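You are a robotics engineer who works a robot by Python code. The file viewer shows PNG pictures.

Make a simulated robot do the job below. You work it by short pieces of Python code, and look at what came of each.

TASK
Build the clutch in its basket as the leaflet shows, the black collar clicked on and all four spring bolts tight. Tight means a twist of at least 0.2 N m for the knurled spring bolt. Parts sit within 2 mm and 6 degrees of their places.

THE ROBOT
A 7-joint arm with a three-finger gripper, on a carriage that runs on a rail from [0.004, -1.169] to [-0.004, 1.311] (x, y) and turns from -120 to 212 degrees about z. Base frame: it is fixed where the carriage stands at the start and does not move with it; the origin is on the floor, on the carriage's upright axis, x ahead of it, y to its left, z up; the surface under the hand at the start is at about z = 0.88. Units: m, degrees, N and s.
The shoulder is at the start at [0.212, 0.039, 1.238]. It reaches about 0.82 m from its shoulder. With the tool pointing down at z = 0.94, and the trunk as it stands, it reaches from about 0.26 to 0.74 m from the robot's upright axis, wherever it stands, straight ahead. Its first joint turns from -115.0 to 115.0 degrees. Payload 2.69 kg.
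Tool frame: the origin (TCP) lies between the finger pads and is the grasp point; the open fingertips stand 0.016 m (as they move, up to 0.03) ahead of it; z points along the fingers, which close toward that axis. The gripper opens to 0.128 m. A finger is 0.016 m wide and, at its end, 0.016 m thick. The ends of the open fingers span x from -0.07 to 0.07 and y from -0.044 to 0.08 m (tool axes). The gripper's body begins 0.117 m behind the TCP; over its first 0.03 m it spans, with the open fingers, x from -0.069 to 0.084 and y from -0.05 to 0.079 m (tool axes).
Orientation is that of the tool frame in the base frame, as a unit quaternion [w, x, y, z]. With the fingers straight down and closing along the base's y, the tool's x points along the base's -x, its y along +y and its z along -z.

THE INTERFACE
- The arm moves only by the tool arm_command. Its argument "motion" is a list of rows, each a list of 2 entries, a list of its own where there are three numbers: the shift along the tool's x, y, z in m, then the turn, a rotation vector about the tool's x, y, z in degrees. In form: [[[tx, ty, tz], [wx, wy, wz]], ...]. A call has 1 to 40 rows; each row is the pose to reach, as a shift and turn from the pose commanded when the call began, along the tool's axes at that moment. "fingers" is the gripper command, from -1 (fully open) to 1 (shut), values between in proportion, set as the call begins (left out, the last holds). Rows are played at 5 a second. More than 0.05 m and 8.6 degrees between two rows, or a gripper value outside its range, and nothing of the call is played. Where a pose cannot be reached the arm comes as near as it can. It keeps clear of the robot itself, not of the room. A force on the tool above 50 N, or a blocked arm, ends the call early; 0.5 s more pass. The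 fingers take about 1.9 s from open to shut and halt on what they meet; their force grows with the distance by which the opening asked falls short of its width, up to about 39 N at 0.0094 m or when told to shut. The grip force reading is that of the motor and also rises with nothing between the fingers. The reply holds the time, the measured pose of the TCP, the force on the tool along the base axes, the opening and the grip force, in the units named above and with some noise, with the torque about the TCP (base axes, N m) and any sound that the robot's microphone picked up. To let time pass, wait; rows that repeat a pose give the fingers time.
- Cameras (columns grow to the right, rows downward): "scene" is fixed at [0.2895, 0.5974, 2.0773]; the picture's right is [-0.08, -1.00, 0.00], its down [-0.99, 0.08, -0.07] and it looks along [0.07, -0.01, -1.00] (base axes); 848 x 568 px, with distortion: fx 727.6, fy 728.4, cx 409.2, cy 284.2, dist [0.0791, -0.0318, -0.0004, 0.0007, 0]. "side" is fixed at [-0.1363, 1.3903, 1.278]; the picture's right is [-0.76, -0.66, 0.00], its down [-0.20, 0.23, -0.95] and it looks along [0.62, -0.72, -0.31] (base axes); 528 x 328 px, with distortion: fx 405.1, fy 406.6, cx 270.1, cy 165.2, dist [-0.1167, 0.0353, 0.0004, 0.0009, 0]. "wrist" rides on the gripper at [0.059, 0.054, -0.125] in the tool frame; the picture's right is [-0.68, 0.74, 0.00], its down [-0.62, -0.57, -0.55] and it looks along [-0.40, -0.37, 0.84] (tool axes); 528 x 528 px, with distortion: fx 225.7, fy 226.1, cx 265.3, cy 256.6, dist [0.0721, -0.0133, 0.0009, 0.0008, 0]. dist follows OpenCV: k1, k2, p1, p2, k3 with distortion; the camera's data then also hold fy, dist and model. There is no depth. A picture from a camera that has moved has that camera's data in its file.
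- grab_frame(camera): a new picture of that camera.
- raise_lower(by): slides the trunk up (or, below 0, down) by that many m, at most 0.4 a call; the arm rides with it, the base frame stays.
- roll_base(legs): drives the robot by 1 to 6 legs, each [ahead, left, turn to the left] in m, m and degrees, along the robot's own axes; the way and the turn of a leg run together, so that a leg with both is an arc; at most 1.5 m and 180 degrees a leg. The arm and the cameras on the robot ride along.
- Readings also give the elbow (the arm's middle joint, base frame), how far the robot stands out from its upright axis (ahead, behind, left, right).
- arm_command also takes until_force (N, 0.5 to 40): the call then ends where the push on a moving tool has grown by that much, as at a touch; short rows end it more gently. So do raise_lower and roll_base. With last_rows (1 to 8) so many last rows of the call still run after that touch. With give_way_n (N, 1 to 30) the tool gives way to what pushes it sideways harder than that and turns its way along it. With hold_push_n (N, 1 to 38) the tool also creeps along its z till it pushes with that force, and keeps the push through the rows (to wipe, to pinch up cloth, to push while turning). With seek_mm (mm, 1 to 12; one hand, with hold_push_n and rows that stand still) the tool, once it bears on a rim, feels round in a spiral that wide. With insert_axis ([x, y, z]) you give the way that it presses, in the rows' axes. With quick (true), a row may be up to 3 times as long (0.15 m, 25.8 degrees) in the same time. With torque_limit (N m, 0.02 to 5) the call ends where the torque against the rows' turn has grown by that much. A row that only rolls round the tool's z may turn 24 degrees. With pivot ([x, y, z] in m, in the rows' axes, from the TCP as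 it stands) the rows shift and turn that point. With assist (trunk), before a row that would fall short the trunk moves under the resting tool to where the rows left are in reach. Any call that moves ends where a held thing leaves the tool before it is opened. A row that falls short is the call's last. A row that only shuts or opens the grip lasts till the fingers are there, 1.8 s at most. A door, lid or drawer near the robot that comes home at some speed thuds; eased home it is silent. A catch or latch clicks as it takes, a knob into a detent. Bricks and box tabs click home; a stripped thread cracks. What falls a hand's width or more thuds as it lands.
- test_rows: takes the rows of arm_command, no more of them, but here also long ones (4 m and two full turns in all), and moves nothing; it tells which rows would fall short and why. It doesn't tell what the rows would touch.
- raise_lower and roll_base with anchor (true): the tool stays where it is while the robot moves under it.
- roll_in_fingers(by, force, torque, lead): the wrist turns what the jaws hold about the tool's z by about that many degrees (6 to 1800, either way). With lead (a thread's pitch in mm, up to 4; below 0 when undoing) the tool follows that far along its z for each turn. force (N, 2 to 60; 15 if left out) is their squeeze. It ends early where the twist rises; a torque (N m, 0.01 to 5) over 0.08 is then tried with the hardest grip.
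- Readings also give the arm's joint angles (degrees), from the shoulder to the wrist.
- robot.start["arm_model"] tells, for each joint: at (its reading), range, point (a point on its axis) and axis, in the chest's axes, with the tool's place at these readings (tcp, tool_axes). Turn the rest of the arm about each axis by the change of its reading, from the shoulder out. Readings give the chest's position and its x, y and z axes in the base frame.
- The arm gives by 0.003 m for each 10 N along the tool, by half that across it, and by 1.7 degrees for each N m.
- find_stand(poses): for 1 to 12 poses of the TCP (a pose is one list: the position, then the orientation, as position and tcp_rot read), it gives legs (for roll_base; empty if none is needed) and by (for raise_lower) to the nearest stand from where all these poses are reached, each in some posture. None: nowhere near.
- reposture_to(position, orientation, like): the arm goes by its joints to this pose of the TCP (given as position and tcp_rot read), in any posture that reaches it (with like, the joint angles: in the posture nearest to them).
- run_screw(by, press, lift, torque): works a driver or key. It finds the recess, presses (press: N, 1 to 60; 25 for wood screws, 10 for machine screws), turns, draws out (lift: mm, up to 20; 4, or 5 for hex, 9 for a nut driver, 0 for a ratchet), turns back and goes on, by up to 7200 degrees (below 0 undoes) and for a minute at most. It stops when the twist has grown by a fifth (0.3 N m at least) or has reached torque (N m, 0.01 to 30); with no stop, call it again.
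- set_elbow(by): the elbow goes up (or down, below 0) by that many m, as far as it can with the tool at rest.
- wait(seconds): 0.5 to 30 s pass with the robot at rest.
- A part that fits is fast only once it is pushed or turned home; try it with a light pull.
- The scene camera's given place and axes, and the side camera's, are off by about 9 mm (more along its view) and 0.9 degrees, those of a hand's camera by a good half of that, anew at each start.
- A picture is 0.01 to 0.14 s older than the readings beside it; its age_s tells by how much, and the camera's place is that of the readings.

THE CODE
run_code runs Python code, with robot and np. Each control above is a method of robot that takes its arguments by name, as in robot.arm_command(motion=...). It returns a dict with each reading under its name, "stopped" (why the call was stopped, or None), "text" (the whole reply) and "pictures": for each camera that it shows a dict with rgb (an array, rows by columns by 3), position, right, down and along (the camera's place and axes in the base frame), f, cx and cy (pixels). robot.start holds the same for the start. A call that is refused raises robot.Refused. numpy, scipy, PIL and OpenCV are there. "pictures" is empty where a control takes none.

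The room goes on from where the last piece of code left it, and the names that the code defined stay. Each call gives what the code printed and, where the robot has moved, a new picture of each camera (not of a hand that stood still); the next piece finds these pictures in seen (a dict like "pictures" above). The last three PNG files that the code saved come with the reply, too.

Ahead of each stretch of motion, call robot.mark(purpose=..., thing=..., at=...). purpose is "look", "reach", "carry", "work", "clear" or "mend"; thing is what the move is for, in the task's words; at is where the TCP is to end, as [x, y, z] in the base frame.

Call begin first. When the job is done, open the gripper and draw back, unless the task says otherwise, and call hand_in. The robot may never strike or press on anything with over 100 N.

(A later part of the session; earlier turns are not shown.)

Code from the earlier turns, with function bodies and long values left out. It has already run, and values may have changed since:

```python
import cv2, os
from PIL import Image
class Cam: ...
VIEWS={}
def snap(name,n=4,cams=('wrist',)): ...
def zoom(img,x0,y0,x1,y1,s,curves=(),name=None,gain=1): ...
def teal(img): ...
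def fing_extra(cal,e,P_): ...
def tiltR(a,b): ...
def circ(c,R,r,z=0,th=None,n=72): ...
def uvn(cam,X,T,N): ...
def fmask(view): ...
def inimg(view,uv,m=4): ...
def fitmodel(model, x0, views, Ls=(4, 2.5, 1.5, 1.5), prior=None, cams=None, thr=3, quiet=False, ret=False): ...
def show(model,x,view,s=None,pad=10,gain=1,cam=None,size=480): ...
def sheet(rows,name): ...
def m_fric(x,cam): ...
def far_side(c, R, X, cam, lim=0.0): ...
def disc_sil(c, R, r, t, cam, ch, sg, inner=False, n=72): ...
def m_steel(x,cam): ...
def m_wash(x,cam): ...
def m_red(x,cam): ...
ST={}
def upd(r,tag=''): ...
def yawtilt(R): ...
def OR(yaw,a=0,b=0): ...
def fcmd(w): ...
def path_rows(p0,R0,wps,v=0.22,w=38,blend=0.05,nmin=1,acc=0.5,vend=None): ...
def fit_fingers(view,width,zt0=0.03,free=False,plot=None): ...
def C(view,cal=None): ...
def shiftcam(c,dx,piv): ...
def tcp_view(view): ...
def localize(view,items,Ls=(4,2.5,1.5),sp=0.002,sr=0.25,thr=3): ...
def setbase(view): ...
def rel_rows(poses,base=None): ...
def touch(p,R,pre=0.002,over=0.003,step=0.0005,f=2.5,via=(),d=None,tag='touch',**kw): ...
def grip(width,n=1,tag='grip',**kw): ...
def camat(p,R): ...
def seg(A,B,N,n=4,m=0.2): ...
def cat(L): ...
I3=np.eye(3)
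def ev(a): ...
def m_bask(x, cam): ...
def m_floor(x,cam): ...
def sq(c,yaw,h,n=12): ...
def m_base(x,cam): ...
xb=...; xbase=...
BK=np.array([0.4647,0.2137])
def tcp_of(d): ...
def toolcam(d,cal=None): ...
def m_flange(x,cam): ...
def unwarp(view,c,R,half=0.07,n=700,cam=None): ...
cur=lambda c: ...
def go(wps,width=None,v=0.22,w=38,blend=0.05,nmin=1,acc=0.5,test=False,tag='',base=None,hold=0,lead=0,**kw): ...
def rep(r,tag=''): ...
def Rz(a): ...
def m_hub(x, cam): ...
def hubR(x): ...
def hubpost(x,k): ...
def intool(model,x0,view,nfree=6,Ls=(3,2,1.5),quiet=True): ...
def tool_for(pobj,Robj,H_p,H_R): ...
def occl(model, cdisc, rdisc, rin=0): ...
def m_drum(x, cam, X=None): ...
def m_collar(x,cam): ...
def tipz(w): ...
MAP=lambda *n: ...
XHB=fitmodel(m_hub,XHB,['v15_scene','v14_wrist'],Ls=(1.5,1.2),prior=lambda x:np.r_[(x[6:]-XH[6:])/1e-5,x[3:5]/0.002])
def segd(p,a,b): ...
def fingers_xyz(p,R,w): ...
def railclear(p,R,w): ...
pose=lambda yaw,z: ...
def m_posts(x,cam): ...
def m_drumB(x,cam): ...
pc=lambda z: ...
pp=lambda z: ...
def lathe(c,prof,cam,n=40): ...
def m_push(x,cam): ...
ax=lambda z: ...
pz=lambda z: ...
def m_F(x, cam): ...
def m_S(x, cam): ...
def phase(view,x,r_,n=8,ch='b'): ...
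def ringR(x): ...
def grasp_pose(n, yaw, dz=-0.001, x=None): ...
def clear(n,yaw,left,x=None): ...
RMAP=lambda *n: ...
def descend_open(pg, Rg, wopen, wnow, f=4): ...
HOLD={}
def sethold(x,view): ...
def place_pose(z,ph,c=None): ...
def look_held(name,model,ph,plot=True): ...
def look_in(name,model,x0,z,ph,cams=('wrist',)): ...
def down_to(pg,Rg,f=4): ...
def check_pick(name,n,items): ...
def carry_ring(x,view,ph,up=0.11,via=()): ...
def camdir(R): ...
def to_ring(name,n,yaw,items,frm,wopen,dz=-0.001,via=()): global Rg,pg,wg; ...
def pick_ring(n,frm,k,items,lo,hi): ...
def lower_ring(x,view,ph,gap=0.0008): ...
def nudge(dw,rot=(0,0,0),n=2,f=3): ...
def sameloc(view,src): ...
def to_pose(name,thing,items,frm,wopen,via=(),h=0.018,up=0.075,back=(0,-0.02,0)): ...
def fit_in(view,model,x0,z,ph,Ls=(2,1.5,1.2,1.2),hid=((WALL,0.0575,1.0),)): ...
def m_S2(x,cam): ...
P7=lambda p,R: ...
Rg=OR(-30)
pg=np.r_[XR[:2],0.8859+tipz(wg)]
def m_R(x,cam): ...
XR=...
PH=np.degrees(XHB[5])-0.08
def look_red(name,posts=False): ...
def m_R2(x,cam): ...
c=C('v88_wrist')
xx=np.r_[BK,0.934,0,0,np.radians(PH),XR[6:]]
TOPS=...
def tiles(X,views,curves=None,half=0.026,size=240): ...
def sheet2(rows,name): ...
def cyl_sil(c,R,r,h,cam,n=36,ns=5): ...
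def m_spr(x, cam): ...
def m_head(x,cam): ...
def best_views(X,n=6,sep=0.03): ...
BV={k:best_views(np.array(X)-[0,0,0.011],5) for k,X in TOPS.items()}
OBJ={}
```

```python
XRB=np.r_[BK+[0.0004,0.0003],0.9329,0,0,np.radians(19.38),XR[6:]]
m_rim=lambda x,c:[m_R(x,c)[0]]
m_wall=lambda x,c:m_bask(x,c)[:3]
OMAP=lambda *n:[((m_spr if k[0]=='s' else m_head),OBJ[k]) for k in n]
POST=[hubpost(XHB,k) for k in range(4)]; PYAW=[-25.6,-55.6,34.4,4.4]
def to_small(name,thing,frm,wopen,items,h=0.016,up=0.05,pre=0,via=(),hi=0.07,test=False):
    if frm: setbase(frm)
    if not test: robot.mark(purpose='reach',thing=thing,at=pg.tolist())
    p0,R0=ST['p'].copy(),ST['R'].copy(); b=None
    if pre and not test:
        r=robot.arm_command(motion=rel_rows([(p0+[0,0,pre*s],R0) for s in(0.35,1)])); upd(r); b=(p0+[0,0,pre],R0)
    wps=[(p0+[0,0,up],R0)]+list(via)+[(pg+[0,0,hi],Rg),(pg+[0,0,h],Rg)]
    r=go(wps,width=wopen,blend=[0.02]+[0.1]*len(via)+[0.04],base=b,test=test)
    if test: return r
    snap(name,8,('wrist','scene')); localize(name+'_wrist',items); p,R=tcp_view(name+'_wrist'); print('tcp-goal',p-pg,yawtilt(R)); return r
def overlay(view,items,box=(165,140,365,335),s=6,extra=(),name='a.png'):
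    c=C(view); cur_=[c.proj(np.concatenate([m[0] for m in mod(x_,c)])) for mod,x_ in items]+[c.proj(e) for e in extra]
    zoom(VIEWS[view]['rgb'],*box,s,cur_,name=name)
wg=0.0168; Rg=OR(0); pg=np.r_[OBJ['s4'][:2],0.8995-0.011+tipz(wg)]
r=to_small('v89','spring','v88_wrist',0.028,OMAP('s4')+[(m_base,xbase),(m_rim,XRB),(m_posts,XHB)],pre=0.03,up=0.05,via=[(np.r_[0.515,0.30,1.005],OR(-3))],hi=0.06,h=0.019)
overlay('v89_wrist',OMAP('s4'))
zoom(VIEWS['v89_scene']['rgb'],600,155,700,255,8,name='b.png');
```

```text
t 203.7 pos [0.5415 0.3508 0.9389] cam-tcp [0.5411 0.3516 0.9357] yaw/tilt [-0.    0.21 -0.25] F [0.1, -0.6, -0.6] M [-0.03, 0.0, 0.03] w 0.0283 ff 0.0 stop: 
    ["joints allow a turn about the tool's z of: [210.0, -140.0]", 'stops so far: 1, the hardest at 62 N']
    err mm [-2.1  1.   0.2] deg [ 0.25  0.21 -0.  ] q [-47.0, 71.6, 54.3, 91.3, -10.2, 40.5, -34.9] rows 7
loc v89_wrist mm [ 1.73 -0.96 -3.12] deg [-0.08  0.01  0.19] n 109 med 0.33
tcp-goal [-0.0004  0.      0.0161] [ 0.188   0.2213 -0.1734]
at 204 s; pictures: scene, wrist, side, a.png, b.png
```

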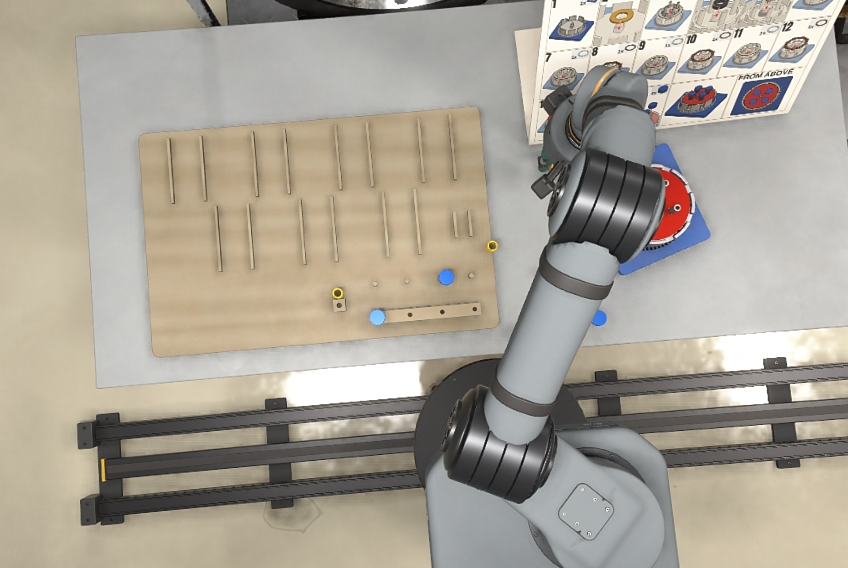

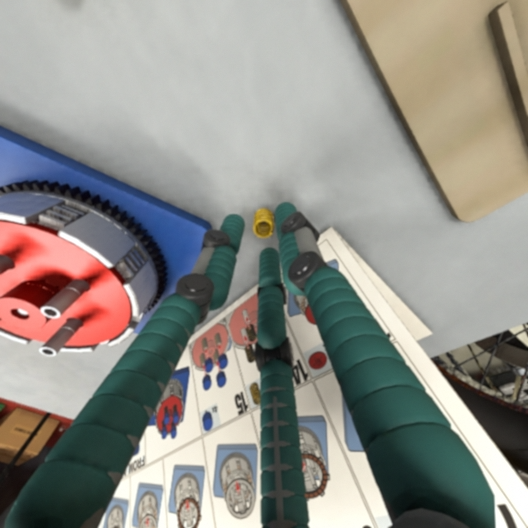

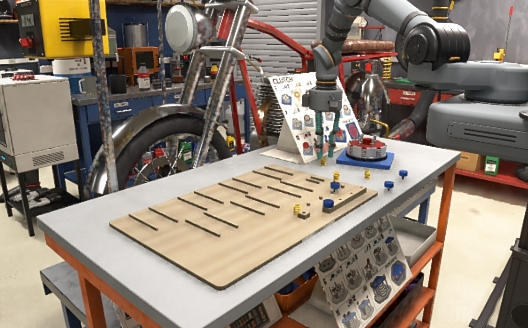

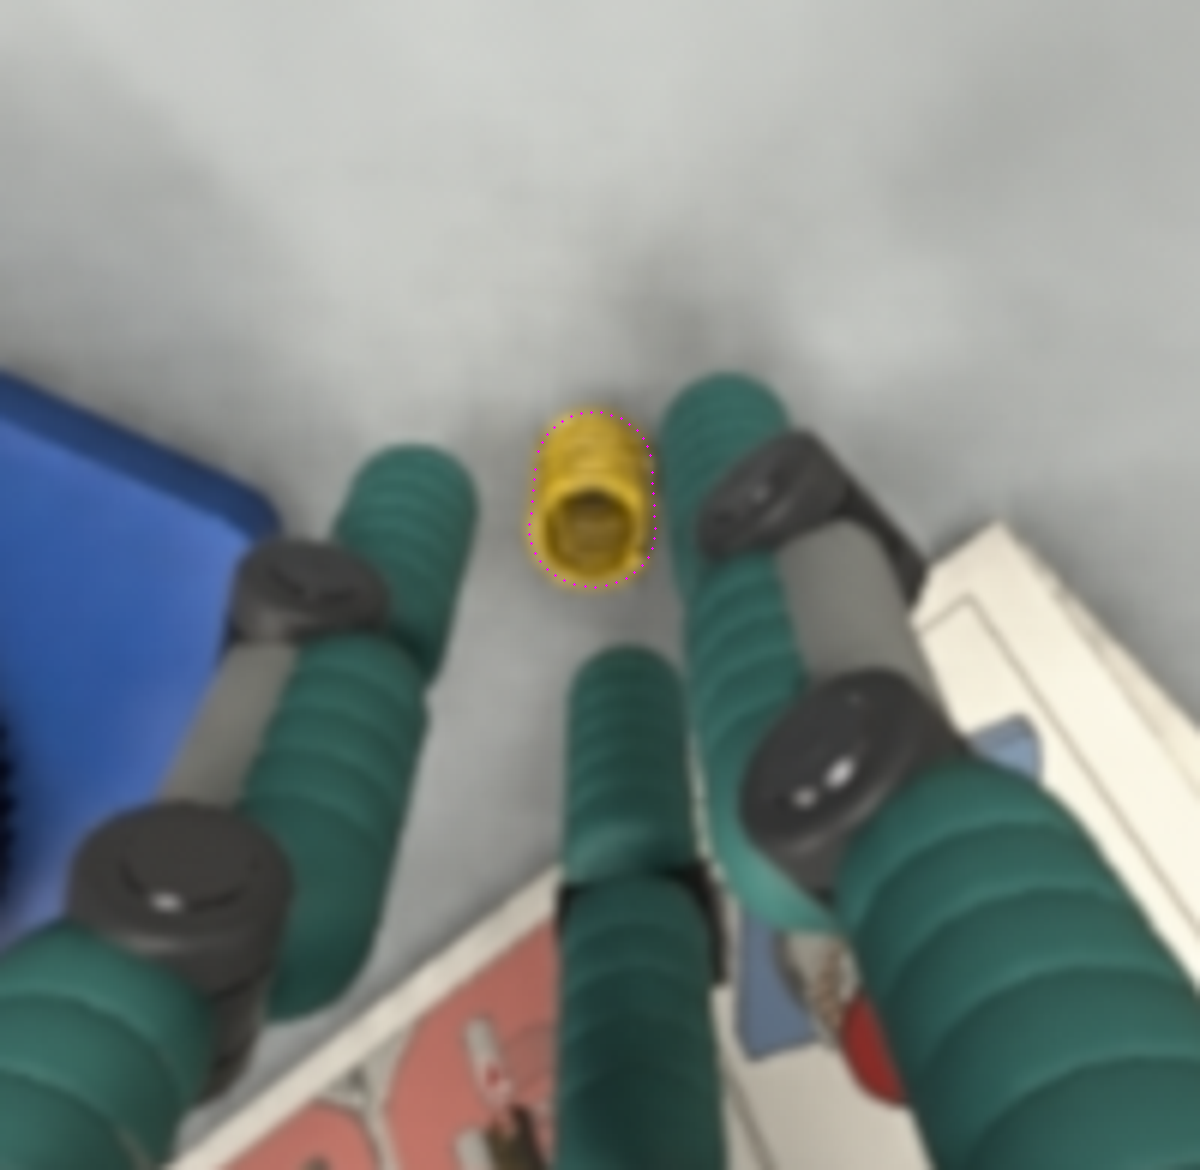

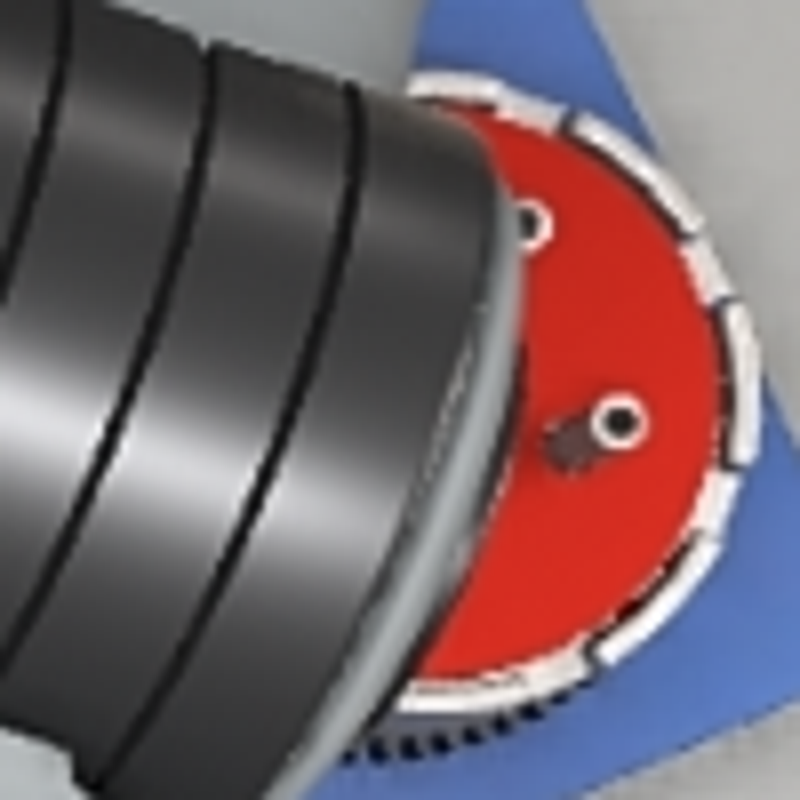

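```python
def pick_small(k,frm,name,items,squeeze=0.0045,tol=0.0018):
    setbase(frm); r=down_to(pg,Rg,f=2.5)
    v=name+'a_wrist'; snap(name+'a',8,('wrist',)); localize(v,items); p,R=tcp_view(v); print('tcp-goal mm',np.round((p-pg)*1000,1),np.round(yawtilt(R),2))
    if r['stopped'] or np.hypot(*(p-pg)[:2])>tol or abs((p-pg)[2])>0.002: print('NOT GRIPPED'); overlay(v,OMAP(k)); return None
    r=grip(wg-squeeze); v2=name+'_wrist'; snap(name,8,('wrist',)); sameloc(v2,v); p,R=tcp_view(v2)
    HOLD.update(p=np.array([0,0,(p[2]-OBJ[k][2])]),R=R.T,x=OBJ[k].copy()); xo=np.r_[p+R@HOLD['p'],OBJ[k][3:]]
    overlay(v2,[(OMAP(k)[0][0],xo)],box=(215,175,315,275),s=10); print('top in tool z',HOLD['p'][2],'tips below top mm %.1f'%(1000*(tipz(r['width'])-HOLD['p'][2]))); return r
r=pick_small('s4','v89_wrist','v90',OMAP('s4')+[(m_base,xbase),(m_rim,XRB),(m_posts,XHB)])
```

```text
t 205.2 pos [0.5432 0.3527 0.9217] cam-tcp [0.5415 0.3524 0.9205] yaw/tilt [-0.03  0.16  0.13] F [0.1, 0.8, 0.0] M [0.01, 0.02, -0.02] w 0.0283 ff 0.1 stop: 
    ["joints allow a turn about the tool's z of: [210.0, -150.0]", 'stops so far: 1, the hardest at 62 N']
loc v90a_wrist mm [ 1.58 -1.21 -1.08] deg [ 0.19 -0.05  0.05] n 110 med 0.44
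tcp-goal mm [-0.2  0.6  2.9] [ 0.02  0.11 -0.06]
NOT GRIPPED
at 205 s; pictures: scene, wrist, side, a.png
```

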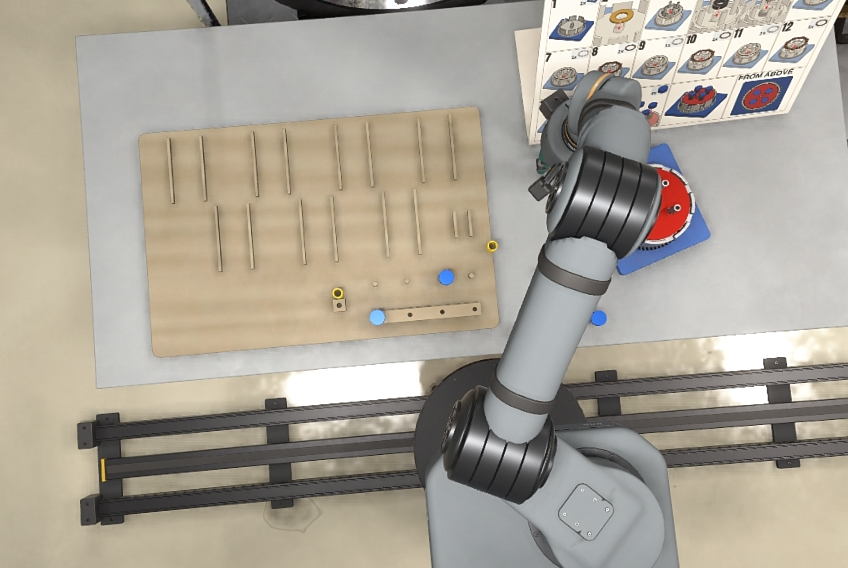

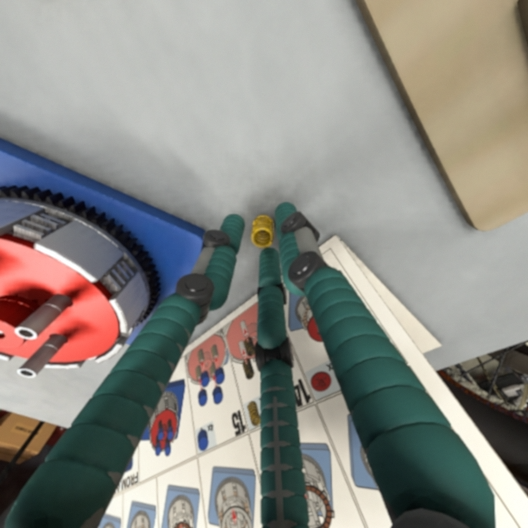

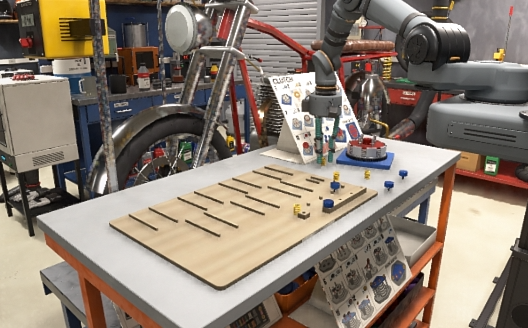

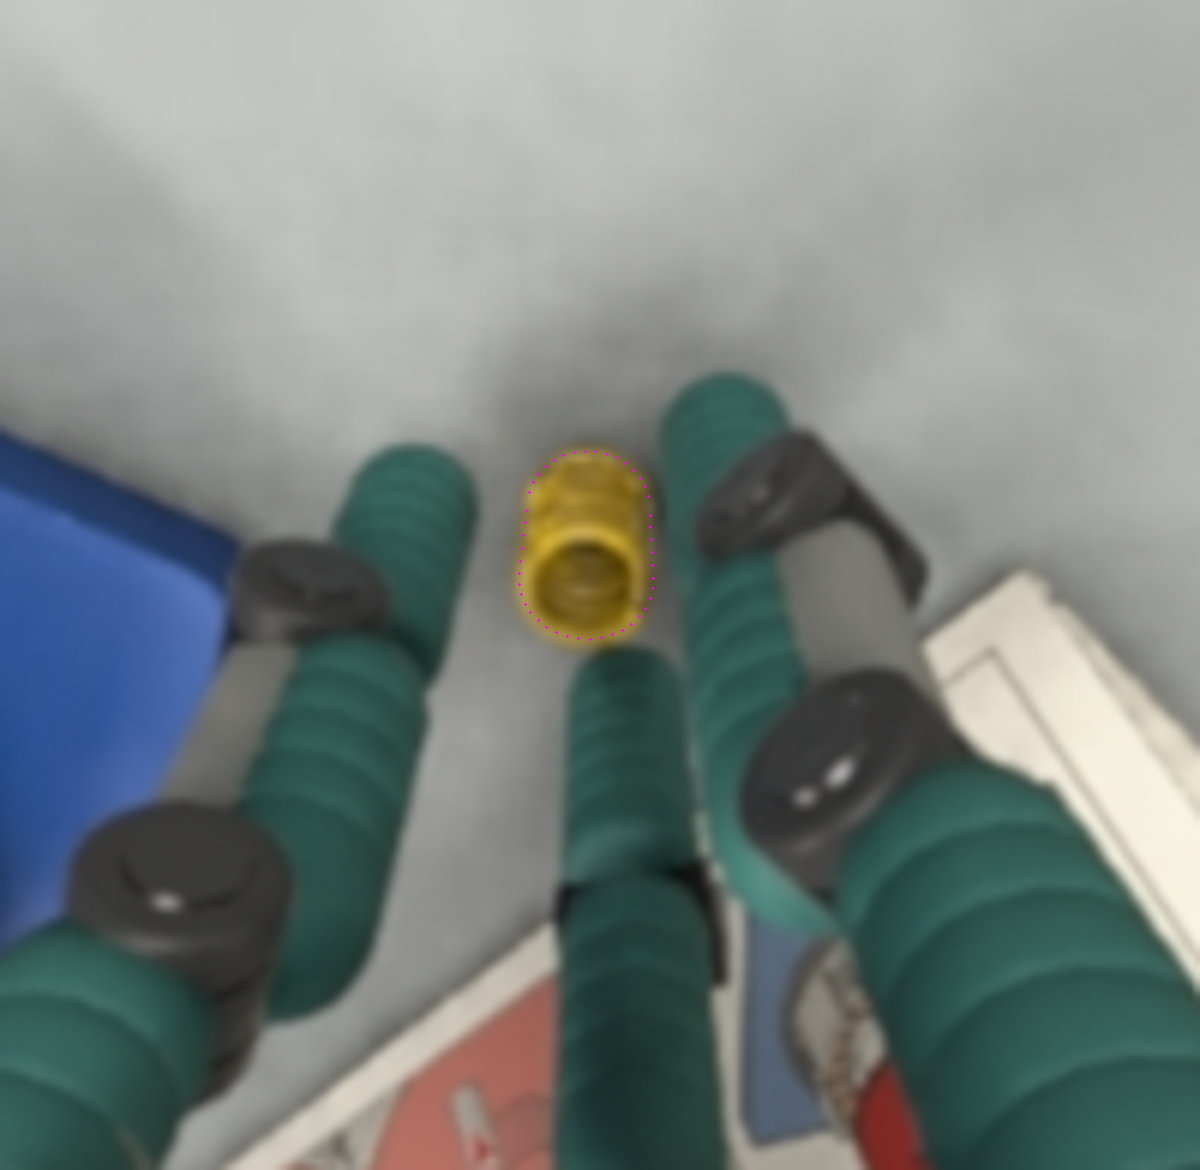

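```python
r=grip(wg-0.0045); snap('v90',8,('wrist',)); sameloc('v90_wrist','v90a_wrist'); p,R=tcp_view('v90_wrist')
xo=np.r_[p+R@np.array([0,0,p[2]-OBJ['s4'][2]]),OBJ['s4'][3:]]; print(p[2]-OBJ['s4'][2])
overlay('v90_wrist',[(m_spr,xo)],box=(215,175,315,275),s=10)
```

```text
grip t 206.0 pos [0.5433 0.3527 0.9217] cam-tcp [0.5416 0.3524 0.9205] yaw/tilt [-0.03  0.15  0.13] F [0.3, 0.3, -0.3] M [-0.02, 0.01, 0.01] w 0.0169 ff 15.6 stop: 
    ['mean force: [-0.13, -0.05, -0.17]', "joints allow a turn about the tool's z of: [210.0, -150.0]", 'stops so far: 1, the hardest at 62 N']
0.021128495966460492
at 206 s; pictures: scene, wrist, side, a.png
```

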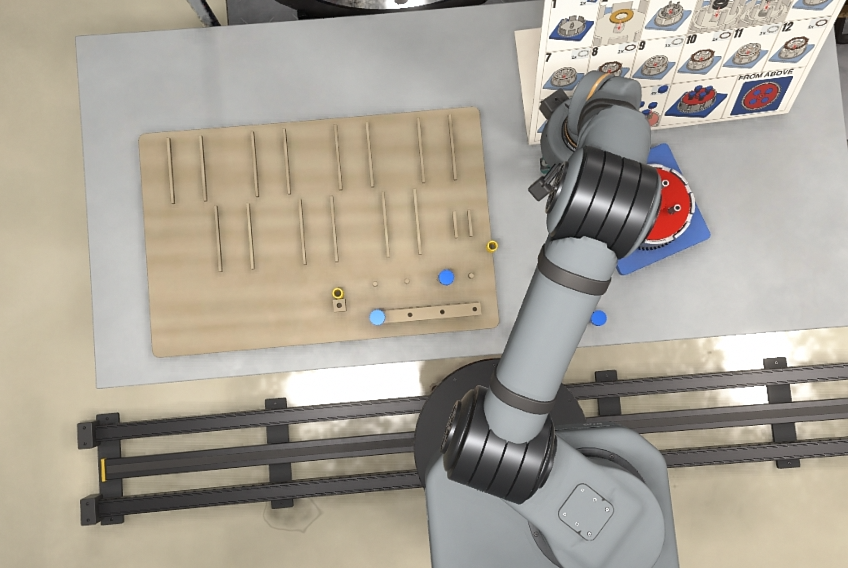

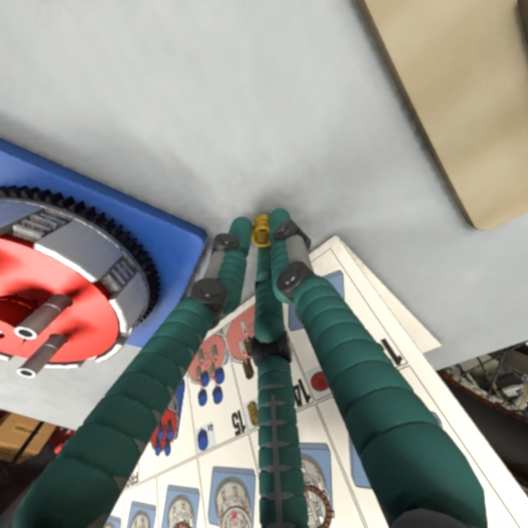

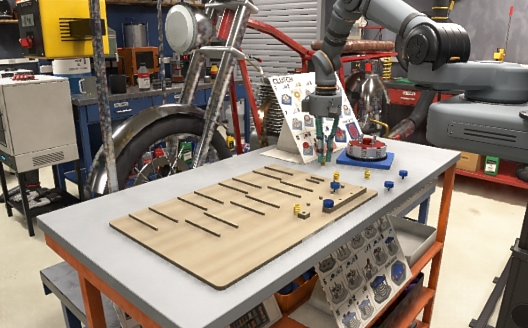

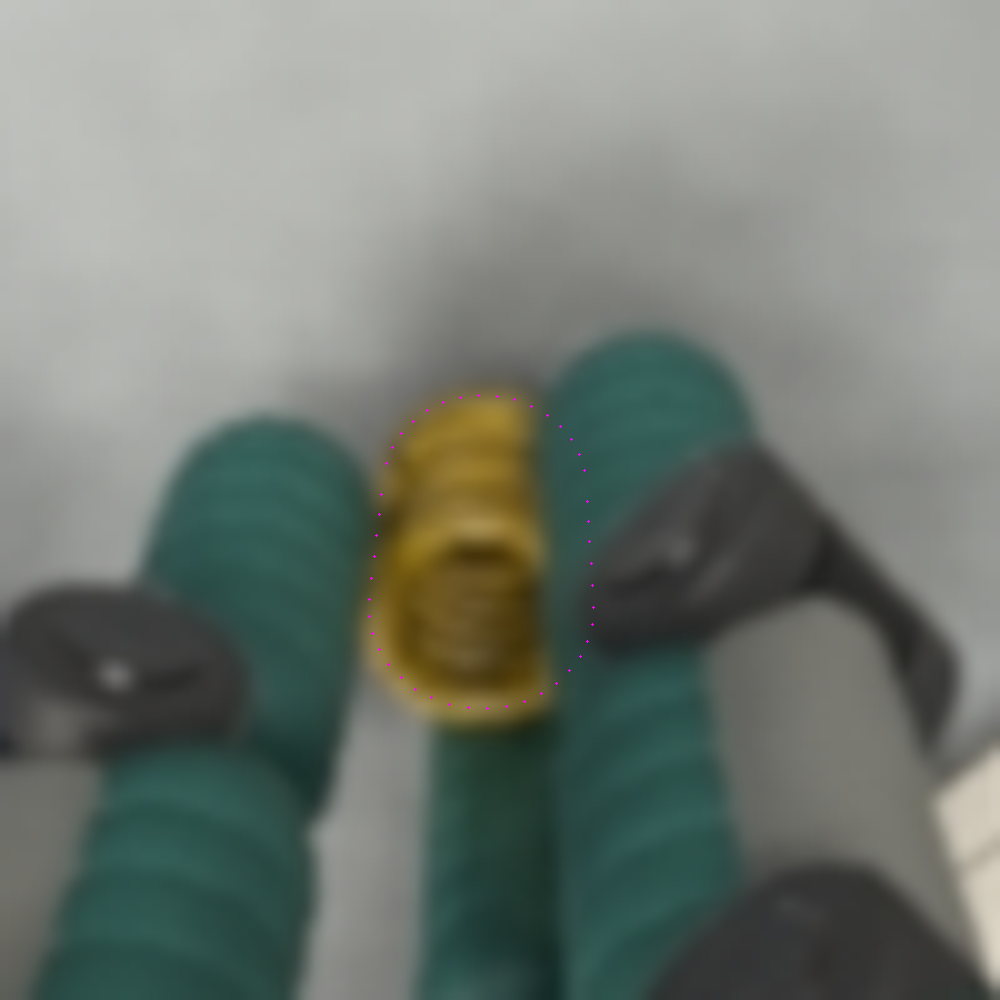

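```python
AX=np.array([-0.0003,-0.0003]); SPR=[]   # springs in place
def hidden_by(model,cyls):
    # mask model points hidden by upright cylinders (centre xy, r, z0, z1)
    def f(x,cam):
        out=[]
        for m in model(x,cam):
            X=m[0]; ok=np.ones(len(X),bool) if len(m)<6 else m[5].copy()
            for cxy,r_,z0,z1 in cyls:
                for z in np.linspace(z0,z1,8):
                    t=(z-X[:,2])/(cam.p[2]-X[:,2]); Y=X+(cam.p-X)*t[:,None]; ok&=(t<=0.002)|(np.hypot(*(Y[:,:2]-cxy).T)>r_)
            out.append(tuple(m[:5])+(ok,))
        return out
    return f
def m_postrim(x,cam):
    R=hubR(x); return [cat([circ(hubpost(x,k),R,0.0052,n=16) for k in range(4) if k not in SPR])+('lum',-1)] if len(SPR)<4 else []
def bask_items(view,held=None,extra=()):
    p,R=tcp_view(view); cy=[(POST[k][:2],0.0062 if k not in SPR else 0.0095,0.933,0.9575) for k in range(4)]+list(extra)
    if held: cy.append((p[:2],held[0],p[2]-held[2],p[2]-held[1]))
    return [(hidden_by(m_wall,cy),xb),(m_base,xbase),(hidden_by(m_rim,cy),XRB),(hidden_by(m_posts,cy[4:]),XHB)]
def look_post(name,k,L,held,extra=(),n=10):
    v=name+'_wrist'; snap(name,n,('wrist',)); localize(v,bask_items(v,held,extra)); p,R=tcp_view(v); tip=p+R@np.r_[AX,L]
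    print('tcp',p,np.round(yawtilt(R),2),'| end off post mm',np.round((tip-POST[k])*1000,2))
    c=C(v); zoom(VIEWS[v]['rgb'],205,165,325,285,9,[c.proj(np.concatenate([circ(POST[j],I3,rr,n=20)[0] for j in range(4) for rr in (0.0052,0.0028)])),c.proj(circ(tip,I3,held[0]-0.001,n=24)[0])],name='a.png'); return tip
def over_post(k,L,z,yaw=None):
    R=OR(PYAW[k] if yaw is None else yaw); return np.r_[POST[k][:2],z]-R@np.r_[AX,L],R
def carry_small(k,L,thing,frm,zend,gap=0.005,via=(),yaw=None,up=None):
    setbase(frm); p1,R1=over_post(k,L,POST[k][2]+gap,yaw); robot.mark(purpose='carry',thing=thing,at=over_post(k,L,zend,yaw)[0].tolist())
    zc=p1[2]+0.03
    return go([(np.r_[ST['p'][:2],zc if up is None else up],ST['R'])]+list(via)+[(np.r_[p1[:2],zc],R1),(p1,R1)],blend=[0.05]+[0.1]*len(via)+[0.022],acc=0.4)
LS=0.042; HELD=(0.0095,0.018,0.042)
r=carry_small(3,LS,'spring','v90_wrist',0.933); tip=look_post('v91',3,LS,HELD)
```

```text
t 208.3 pos [0.4884 0.2012 1.0099] cam-tcp [0.4882 0.2032 1.0083] yaw/tilt [ 4.19 -0.04  0.26] F [0.5, 0.0, 0.7] M [0.0, 0.02, -0.01] w 0.0169 ff 15.7 stop: 
    ["joints allow a turn about the tool's z of: [240.0, -110.0]", 'stops so far: 1, the hardest at 62 N']
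    err mm [-2.7  1.7  2.6] deg [-0.26 -0.04 -0.21] q [-32.6, 76.7, 45.0, 91.1, -13.8, 51.0, -61.2] rows 9
loc v91_wrist mm [ 1.52 -1.93 -1.45] deg [ 0.08 -0.2  -0.  ] n 260 med 0.19
tcp [0.4897 0.2013 1.0068] [ 4.19 -0.24  0.18] | end off post mm [-0.98 -0.41  6.18]
at 208 s; pictures: scene, wrist, side, a.png
```

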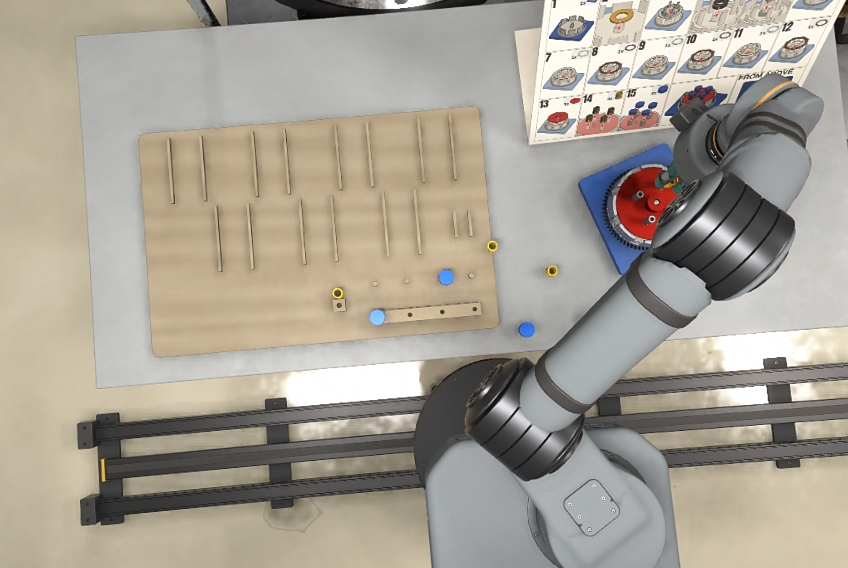

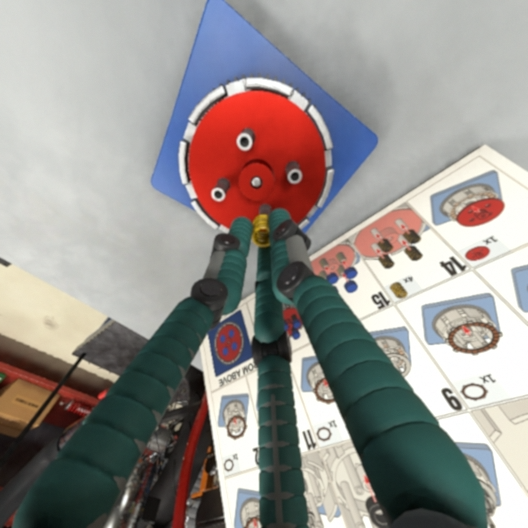

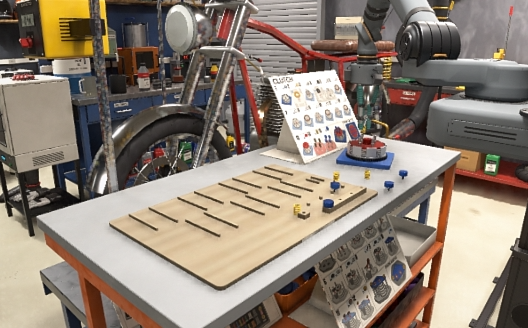

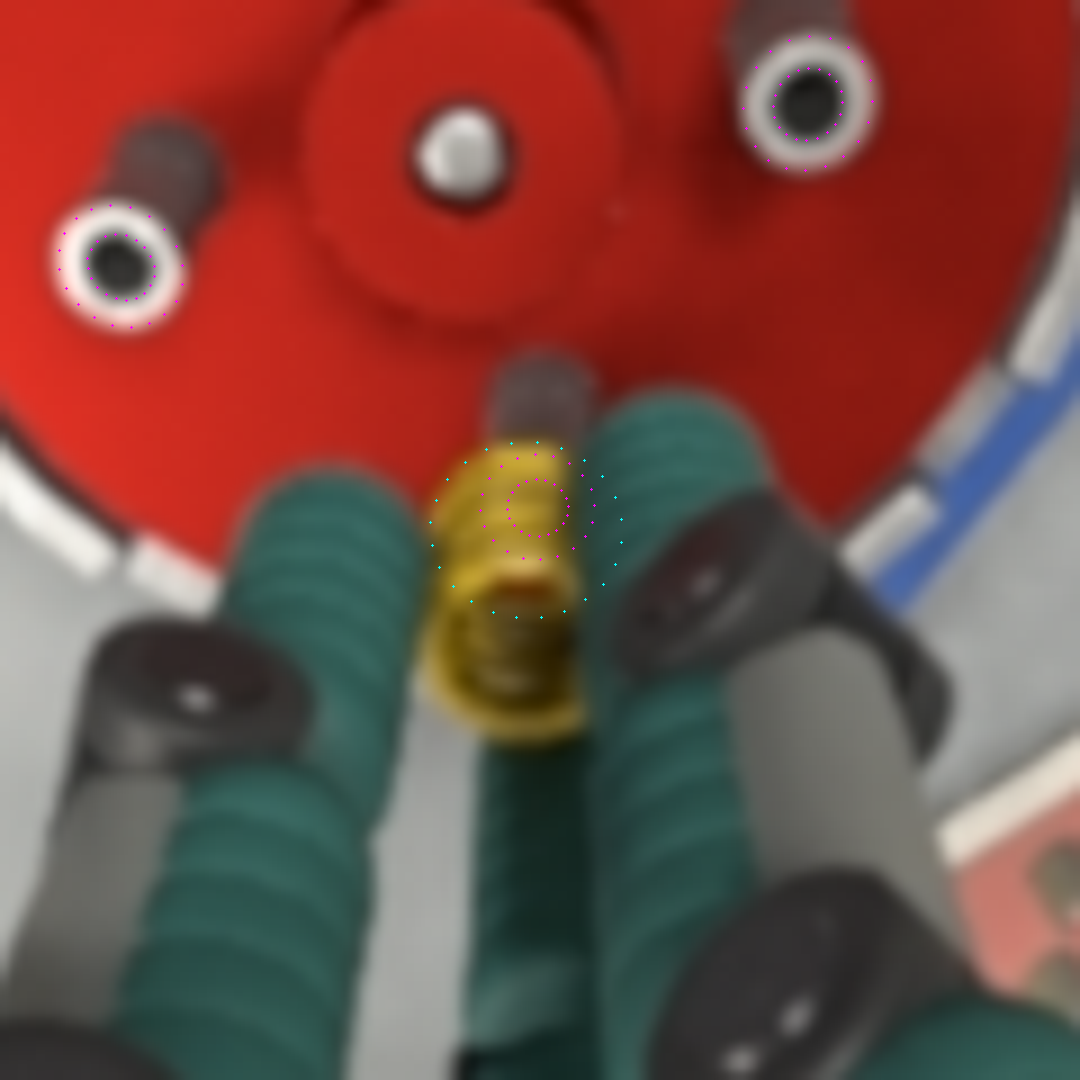

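```python
def close_in(k,L,frm,tip,gap=0.0012,gain=0.8,yaw=None):
    setbase(frm); e=(POST[k]-tip)[:2]*gain; h=tip[2]-POST[k][2]-gap; p0,R0=ST['p'].copy(),ST['R'].copy()
    P_=[(p0+np.r_[e*a,-h*b],R0) for a,b in[(0.6,0.3),(1,0.65),(1,0.9),(1,1)]]
    r=robot.arm_command(motion=rel_rows(P_),until_force=2.5); upd(r); rep(r); return r
r=close_in(3,LS,'v91_wrist',tip); tip=look_post('v92',3,LS,HELD)
```

```text
t 209.4 pos [0.492  0.2019 1.0046] cam-tcp [0.4919 0.2024 1.0021] yaw/tilt [4.19 0.03 0.23] F [0.0, 0.4, -0.1] M [-0.02, 0.03, 0.0] w 0.0169 ff 15.2 stop: 
    ["joints allow a turn about the tool's z of: [240.0, -120.0]", 'stops so far: 1, the hardest at 62 N']
loc v92_wrist mm [-0.18 -0.8  -0.92] deg [ 0.09 -0.19 -0.01] n 258 med 0.19
tcp [0.4917 0.2015 1.0011] [ 4.18 -0.16  0.14] | end off post mm [ 1.   -0.1   0.51]
at 209 s; pictures: scene, wrist, side, a.png
```

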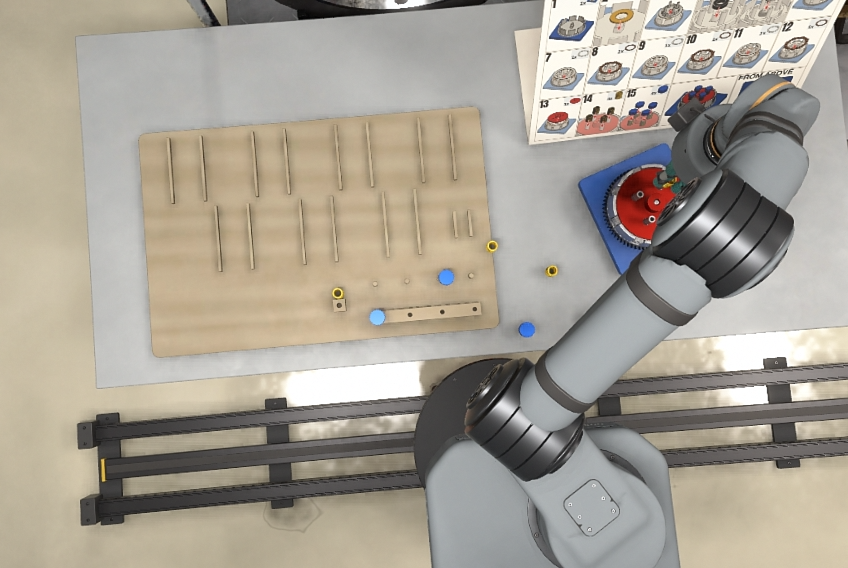

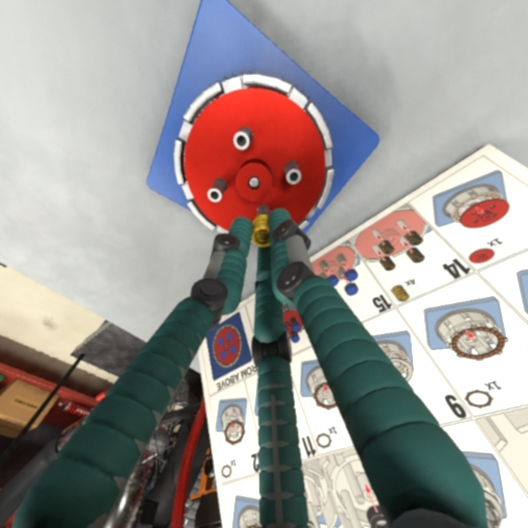

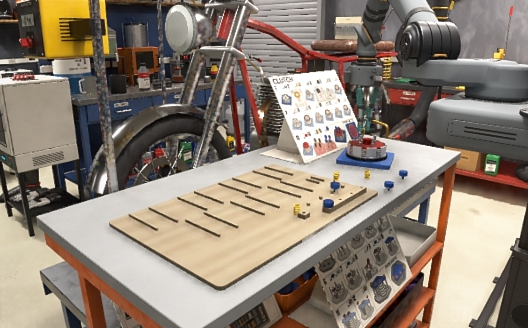

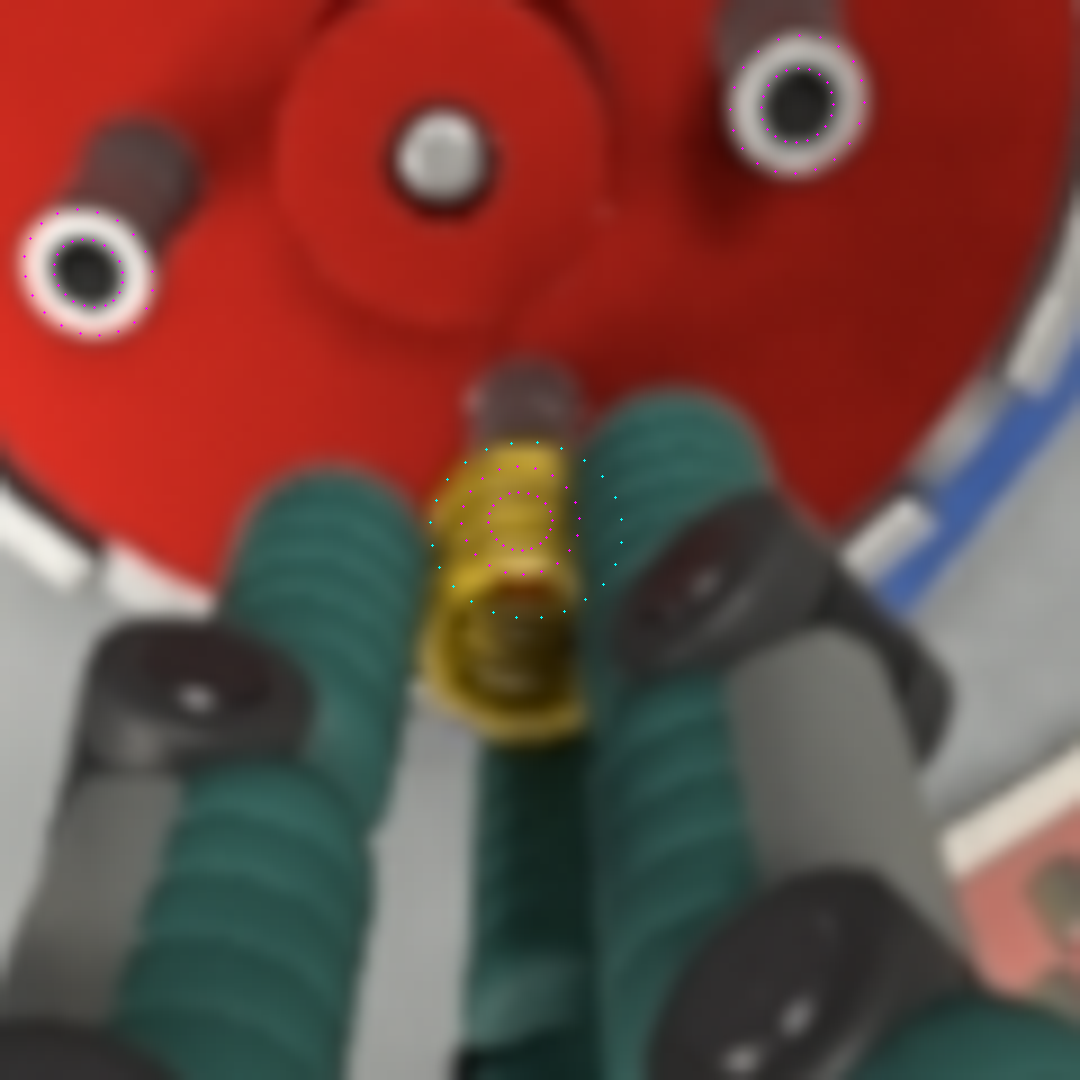

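```python
def slide_on(k,frm,tip,depth,gain=0.8,f=2.5):
    setbase(frm); e=(POST[k]-tip)[:2]*gain; p0,R0=ST['p'].copy(),ST['R'].copy(); h=tip[2]-POST[k][2]
    ds=np.r_[0,h*0.6,h+0.0006,h+0.002,h+np.arange(0.005,depth-0.003,0.0045),h+depth-0.002,h+depth-0.0007,h+depth]
    r=robot.arm_command(motion=rel_rows([(p0+np.r_[e,-d],R0) for d in ds]),until_force=f); upd(r); rep(r); return r
r=slide_on(3,'v92_wrist',tip,0.0262); tip=look_post('v93',3,LS,HELD)
```

```text
t 212.2 pos [0.4895 0.2016 0.9808] cam-tcp [0.4897 0.202  0.9786] yaw/tilt [ 4.14 -0.05  0.19] F [-0.5, 0.3, 0.2] M [-0.02, -0.01, 0.03] w 0.0169 ff 15.7 stop: stopped in row 11: the force on the tool changed by as much 
    ["joints allow a turn about the tool's z of: [240.0, -120.0]", 'stops so far: 1, the hardest at 62 N']
loc v93_wrist mm [ 0.95 -0.59 -1.39] deg [ 0.11 -0.03  0.07] n 248 med 0.2
tcp [0.4906 0.2014 0.9772] [ 4.21 -0.08  0.08] | end off post mm [ -0.19  -0.19 -23.41]
at 212 s; pictures: scene, wrist, side, a.png
```

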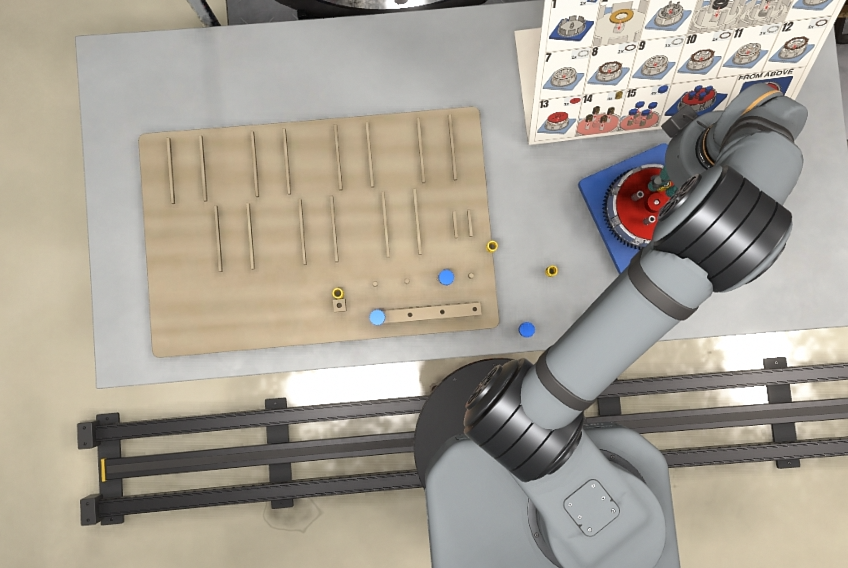

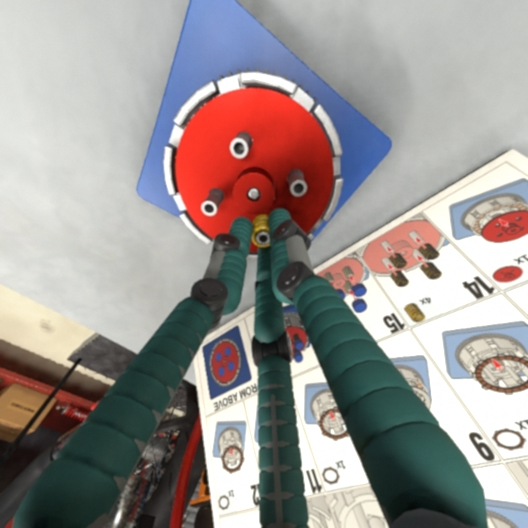

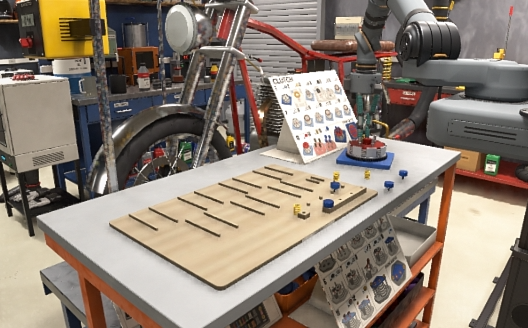

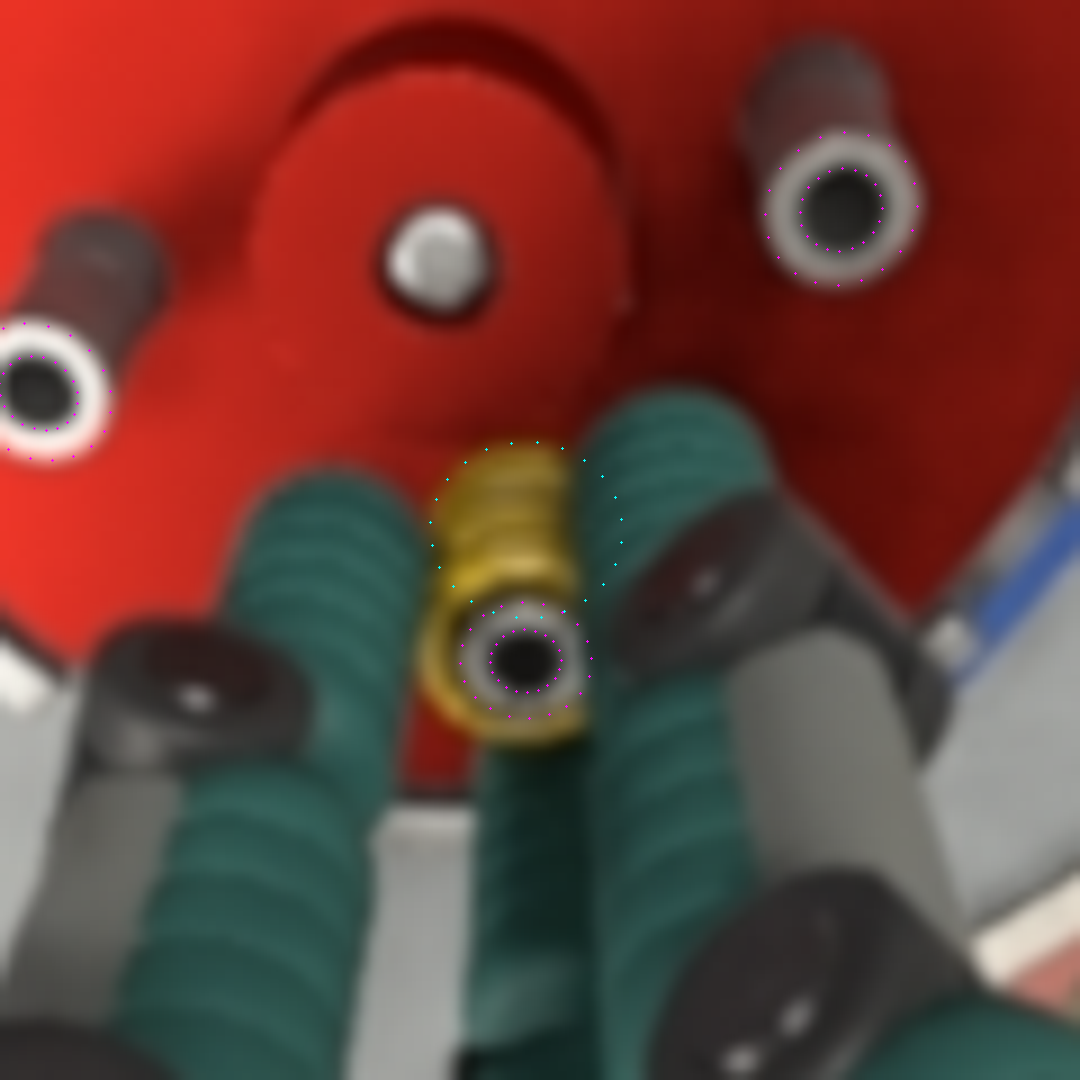

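```python
robot.mark(purpose='clear',thing='spring',at=(ST['p']+[0,0,0.03]).tolist()); r=grip(0.026); SPR.append(3)
snap('v94',8,('wrist',)); sameloc('v94_wrist','v93_wrist'); zoom(VIEWS['v94_wrist']['rgb'],205,165,325,285,6,name='c.png')
wg=0.0168; Rg=OR(25); pg=np.r_[OBJ['s3'][:2],0.9010-0.011+tipz(wg)]
r=to_small('v95','spring','v94_wrist',0.028,OMAP('s3','s2','b4','b3')+[(m_base,xbase),(m_rim,XRB)],up=0.045,via=[(np.r_[0.41,0.31,1.01],OR(18))],hi=0.06,h=0.019)
overlay('v95_wrist',OMAP('s3'))
zoom(VIEWS['v95_scene']['rgb'],600,155,700,255,8,name='b.png');
```

```text
grip t 213.3 pos [0.4894 0.2016 0.9808] cam-tcp [0.4896 0.202  0.9786] yaw/tilt [ 4.16 -0.05  0.19] F [-0.7, -0.2, 1.0] M [0.0, -0.03, 0.08] w 0.0259 ff 0.1 stop: 
    ['mean force: [-0.19, -0.14, 0.12]', "joints allow a turn about the tool's z of: [240.0, -120.0]", 'stops so far: 1, the hardest at 62 N']
 t 215.7 pos [0.3734 0.3725 0.9402] cam-tcp [0.3745 0.3734 0.9382] yaw/tilt [24.92  0.08 -0.1 ] F [0.5, -0.2, 0.1] M [0.03, 0.01, -0.01] w 0.0282 ff 0.0 stop: 
    ["joints allow a turn about the tool's z of: [230.0, -270.0]", 'stops so far: 1, the hardest at 62 N']
    err mm [-1.8  1.7  1.3] deg [ 0.1   0.08 -0.08] q [-61.7, 97.2, 42.0, 127.0, -3.8, 12.8, -62.9] rows 9
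loc v95_wrist mm [ 0.91 -0.93 -1.57] deg [ 0.12  0.24 -0.09] n 269 med 0.5
tcp-goal [-0.0009  0.0007  0.0187] [24.8287  0.3192 -0.2167]
at 216 s; pictures: scene, wrist, side, c.png, a.png, b.png
```

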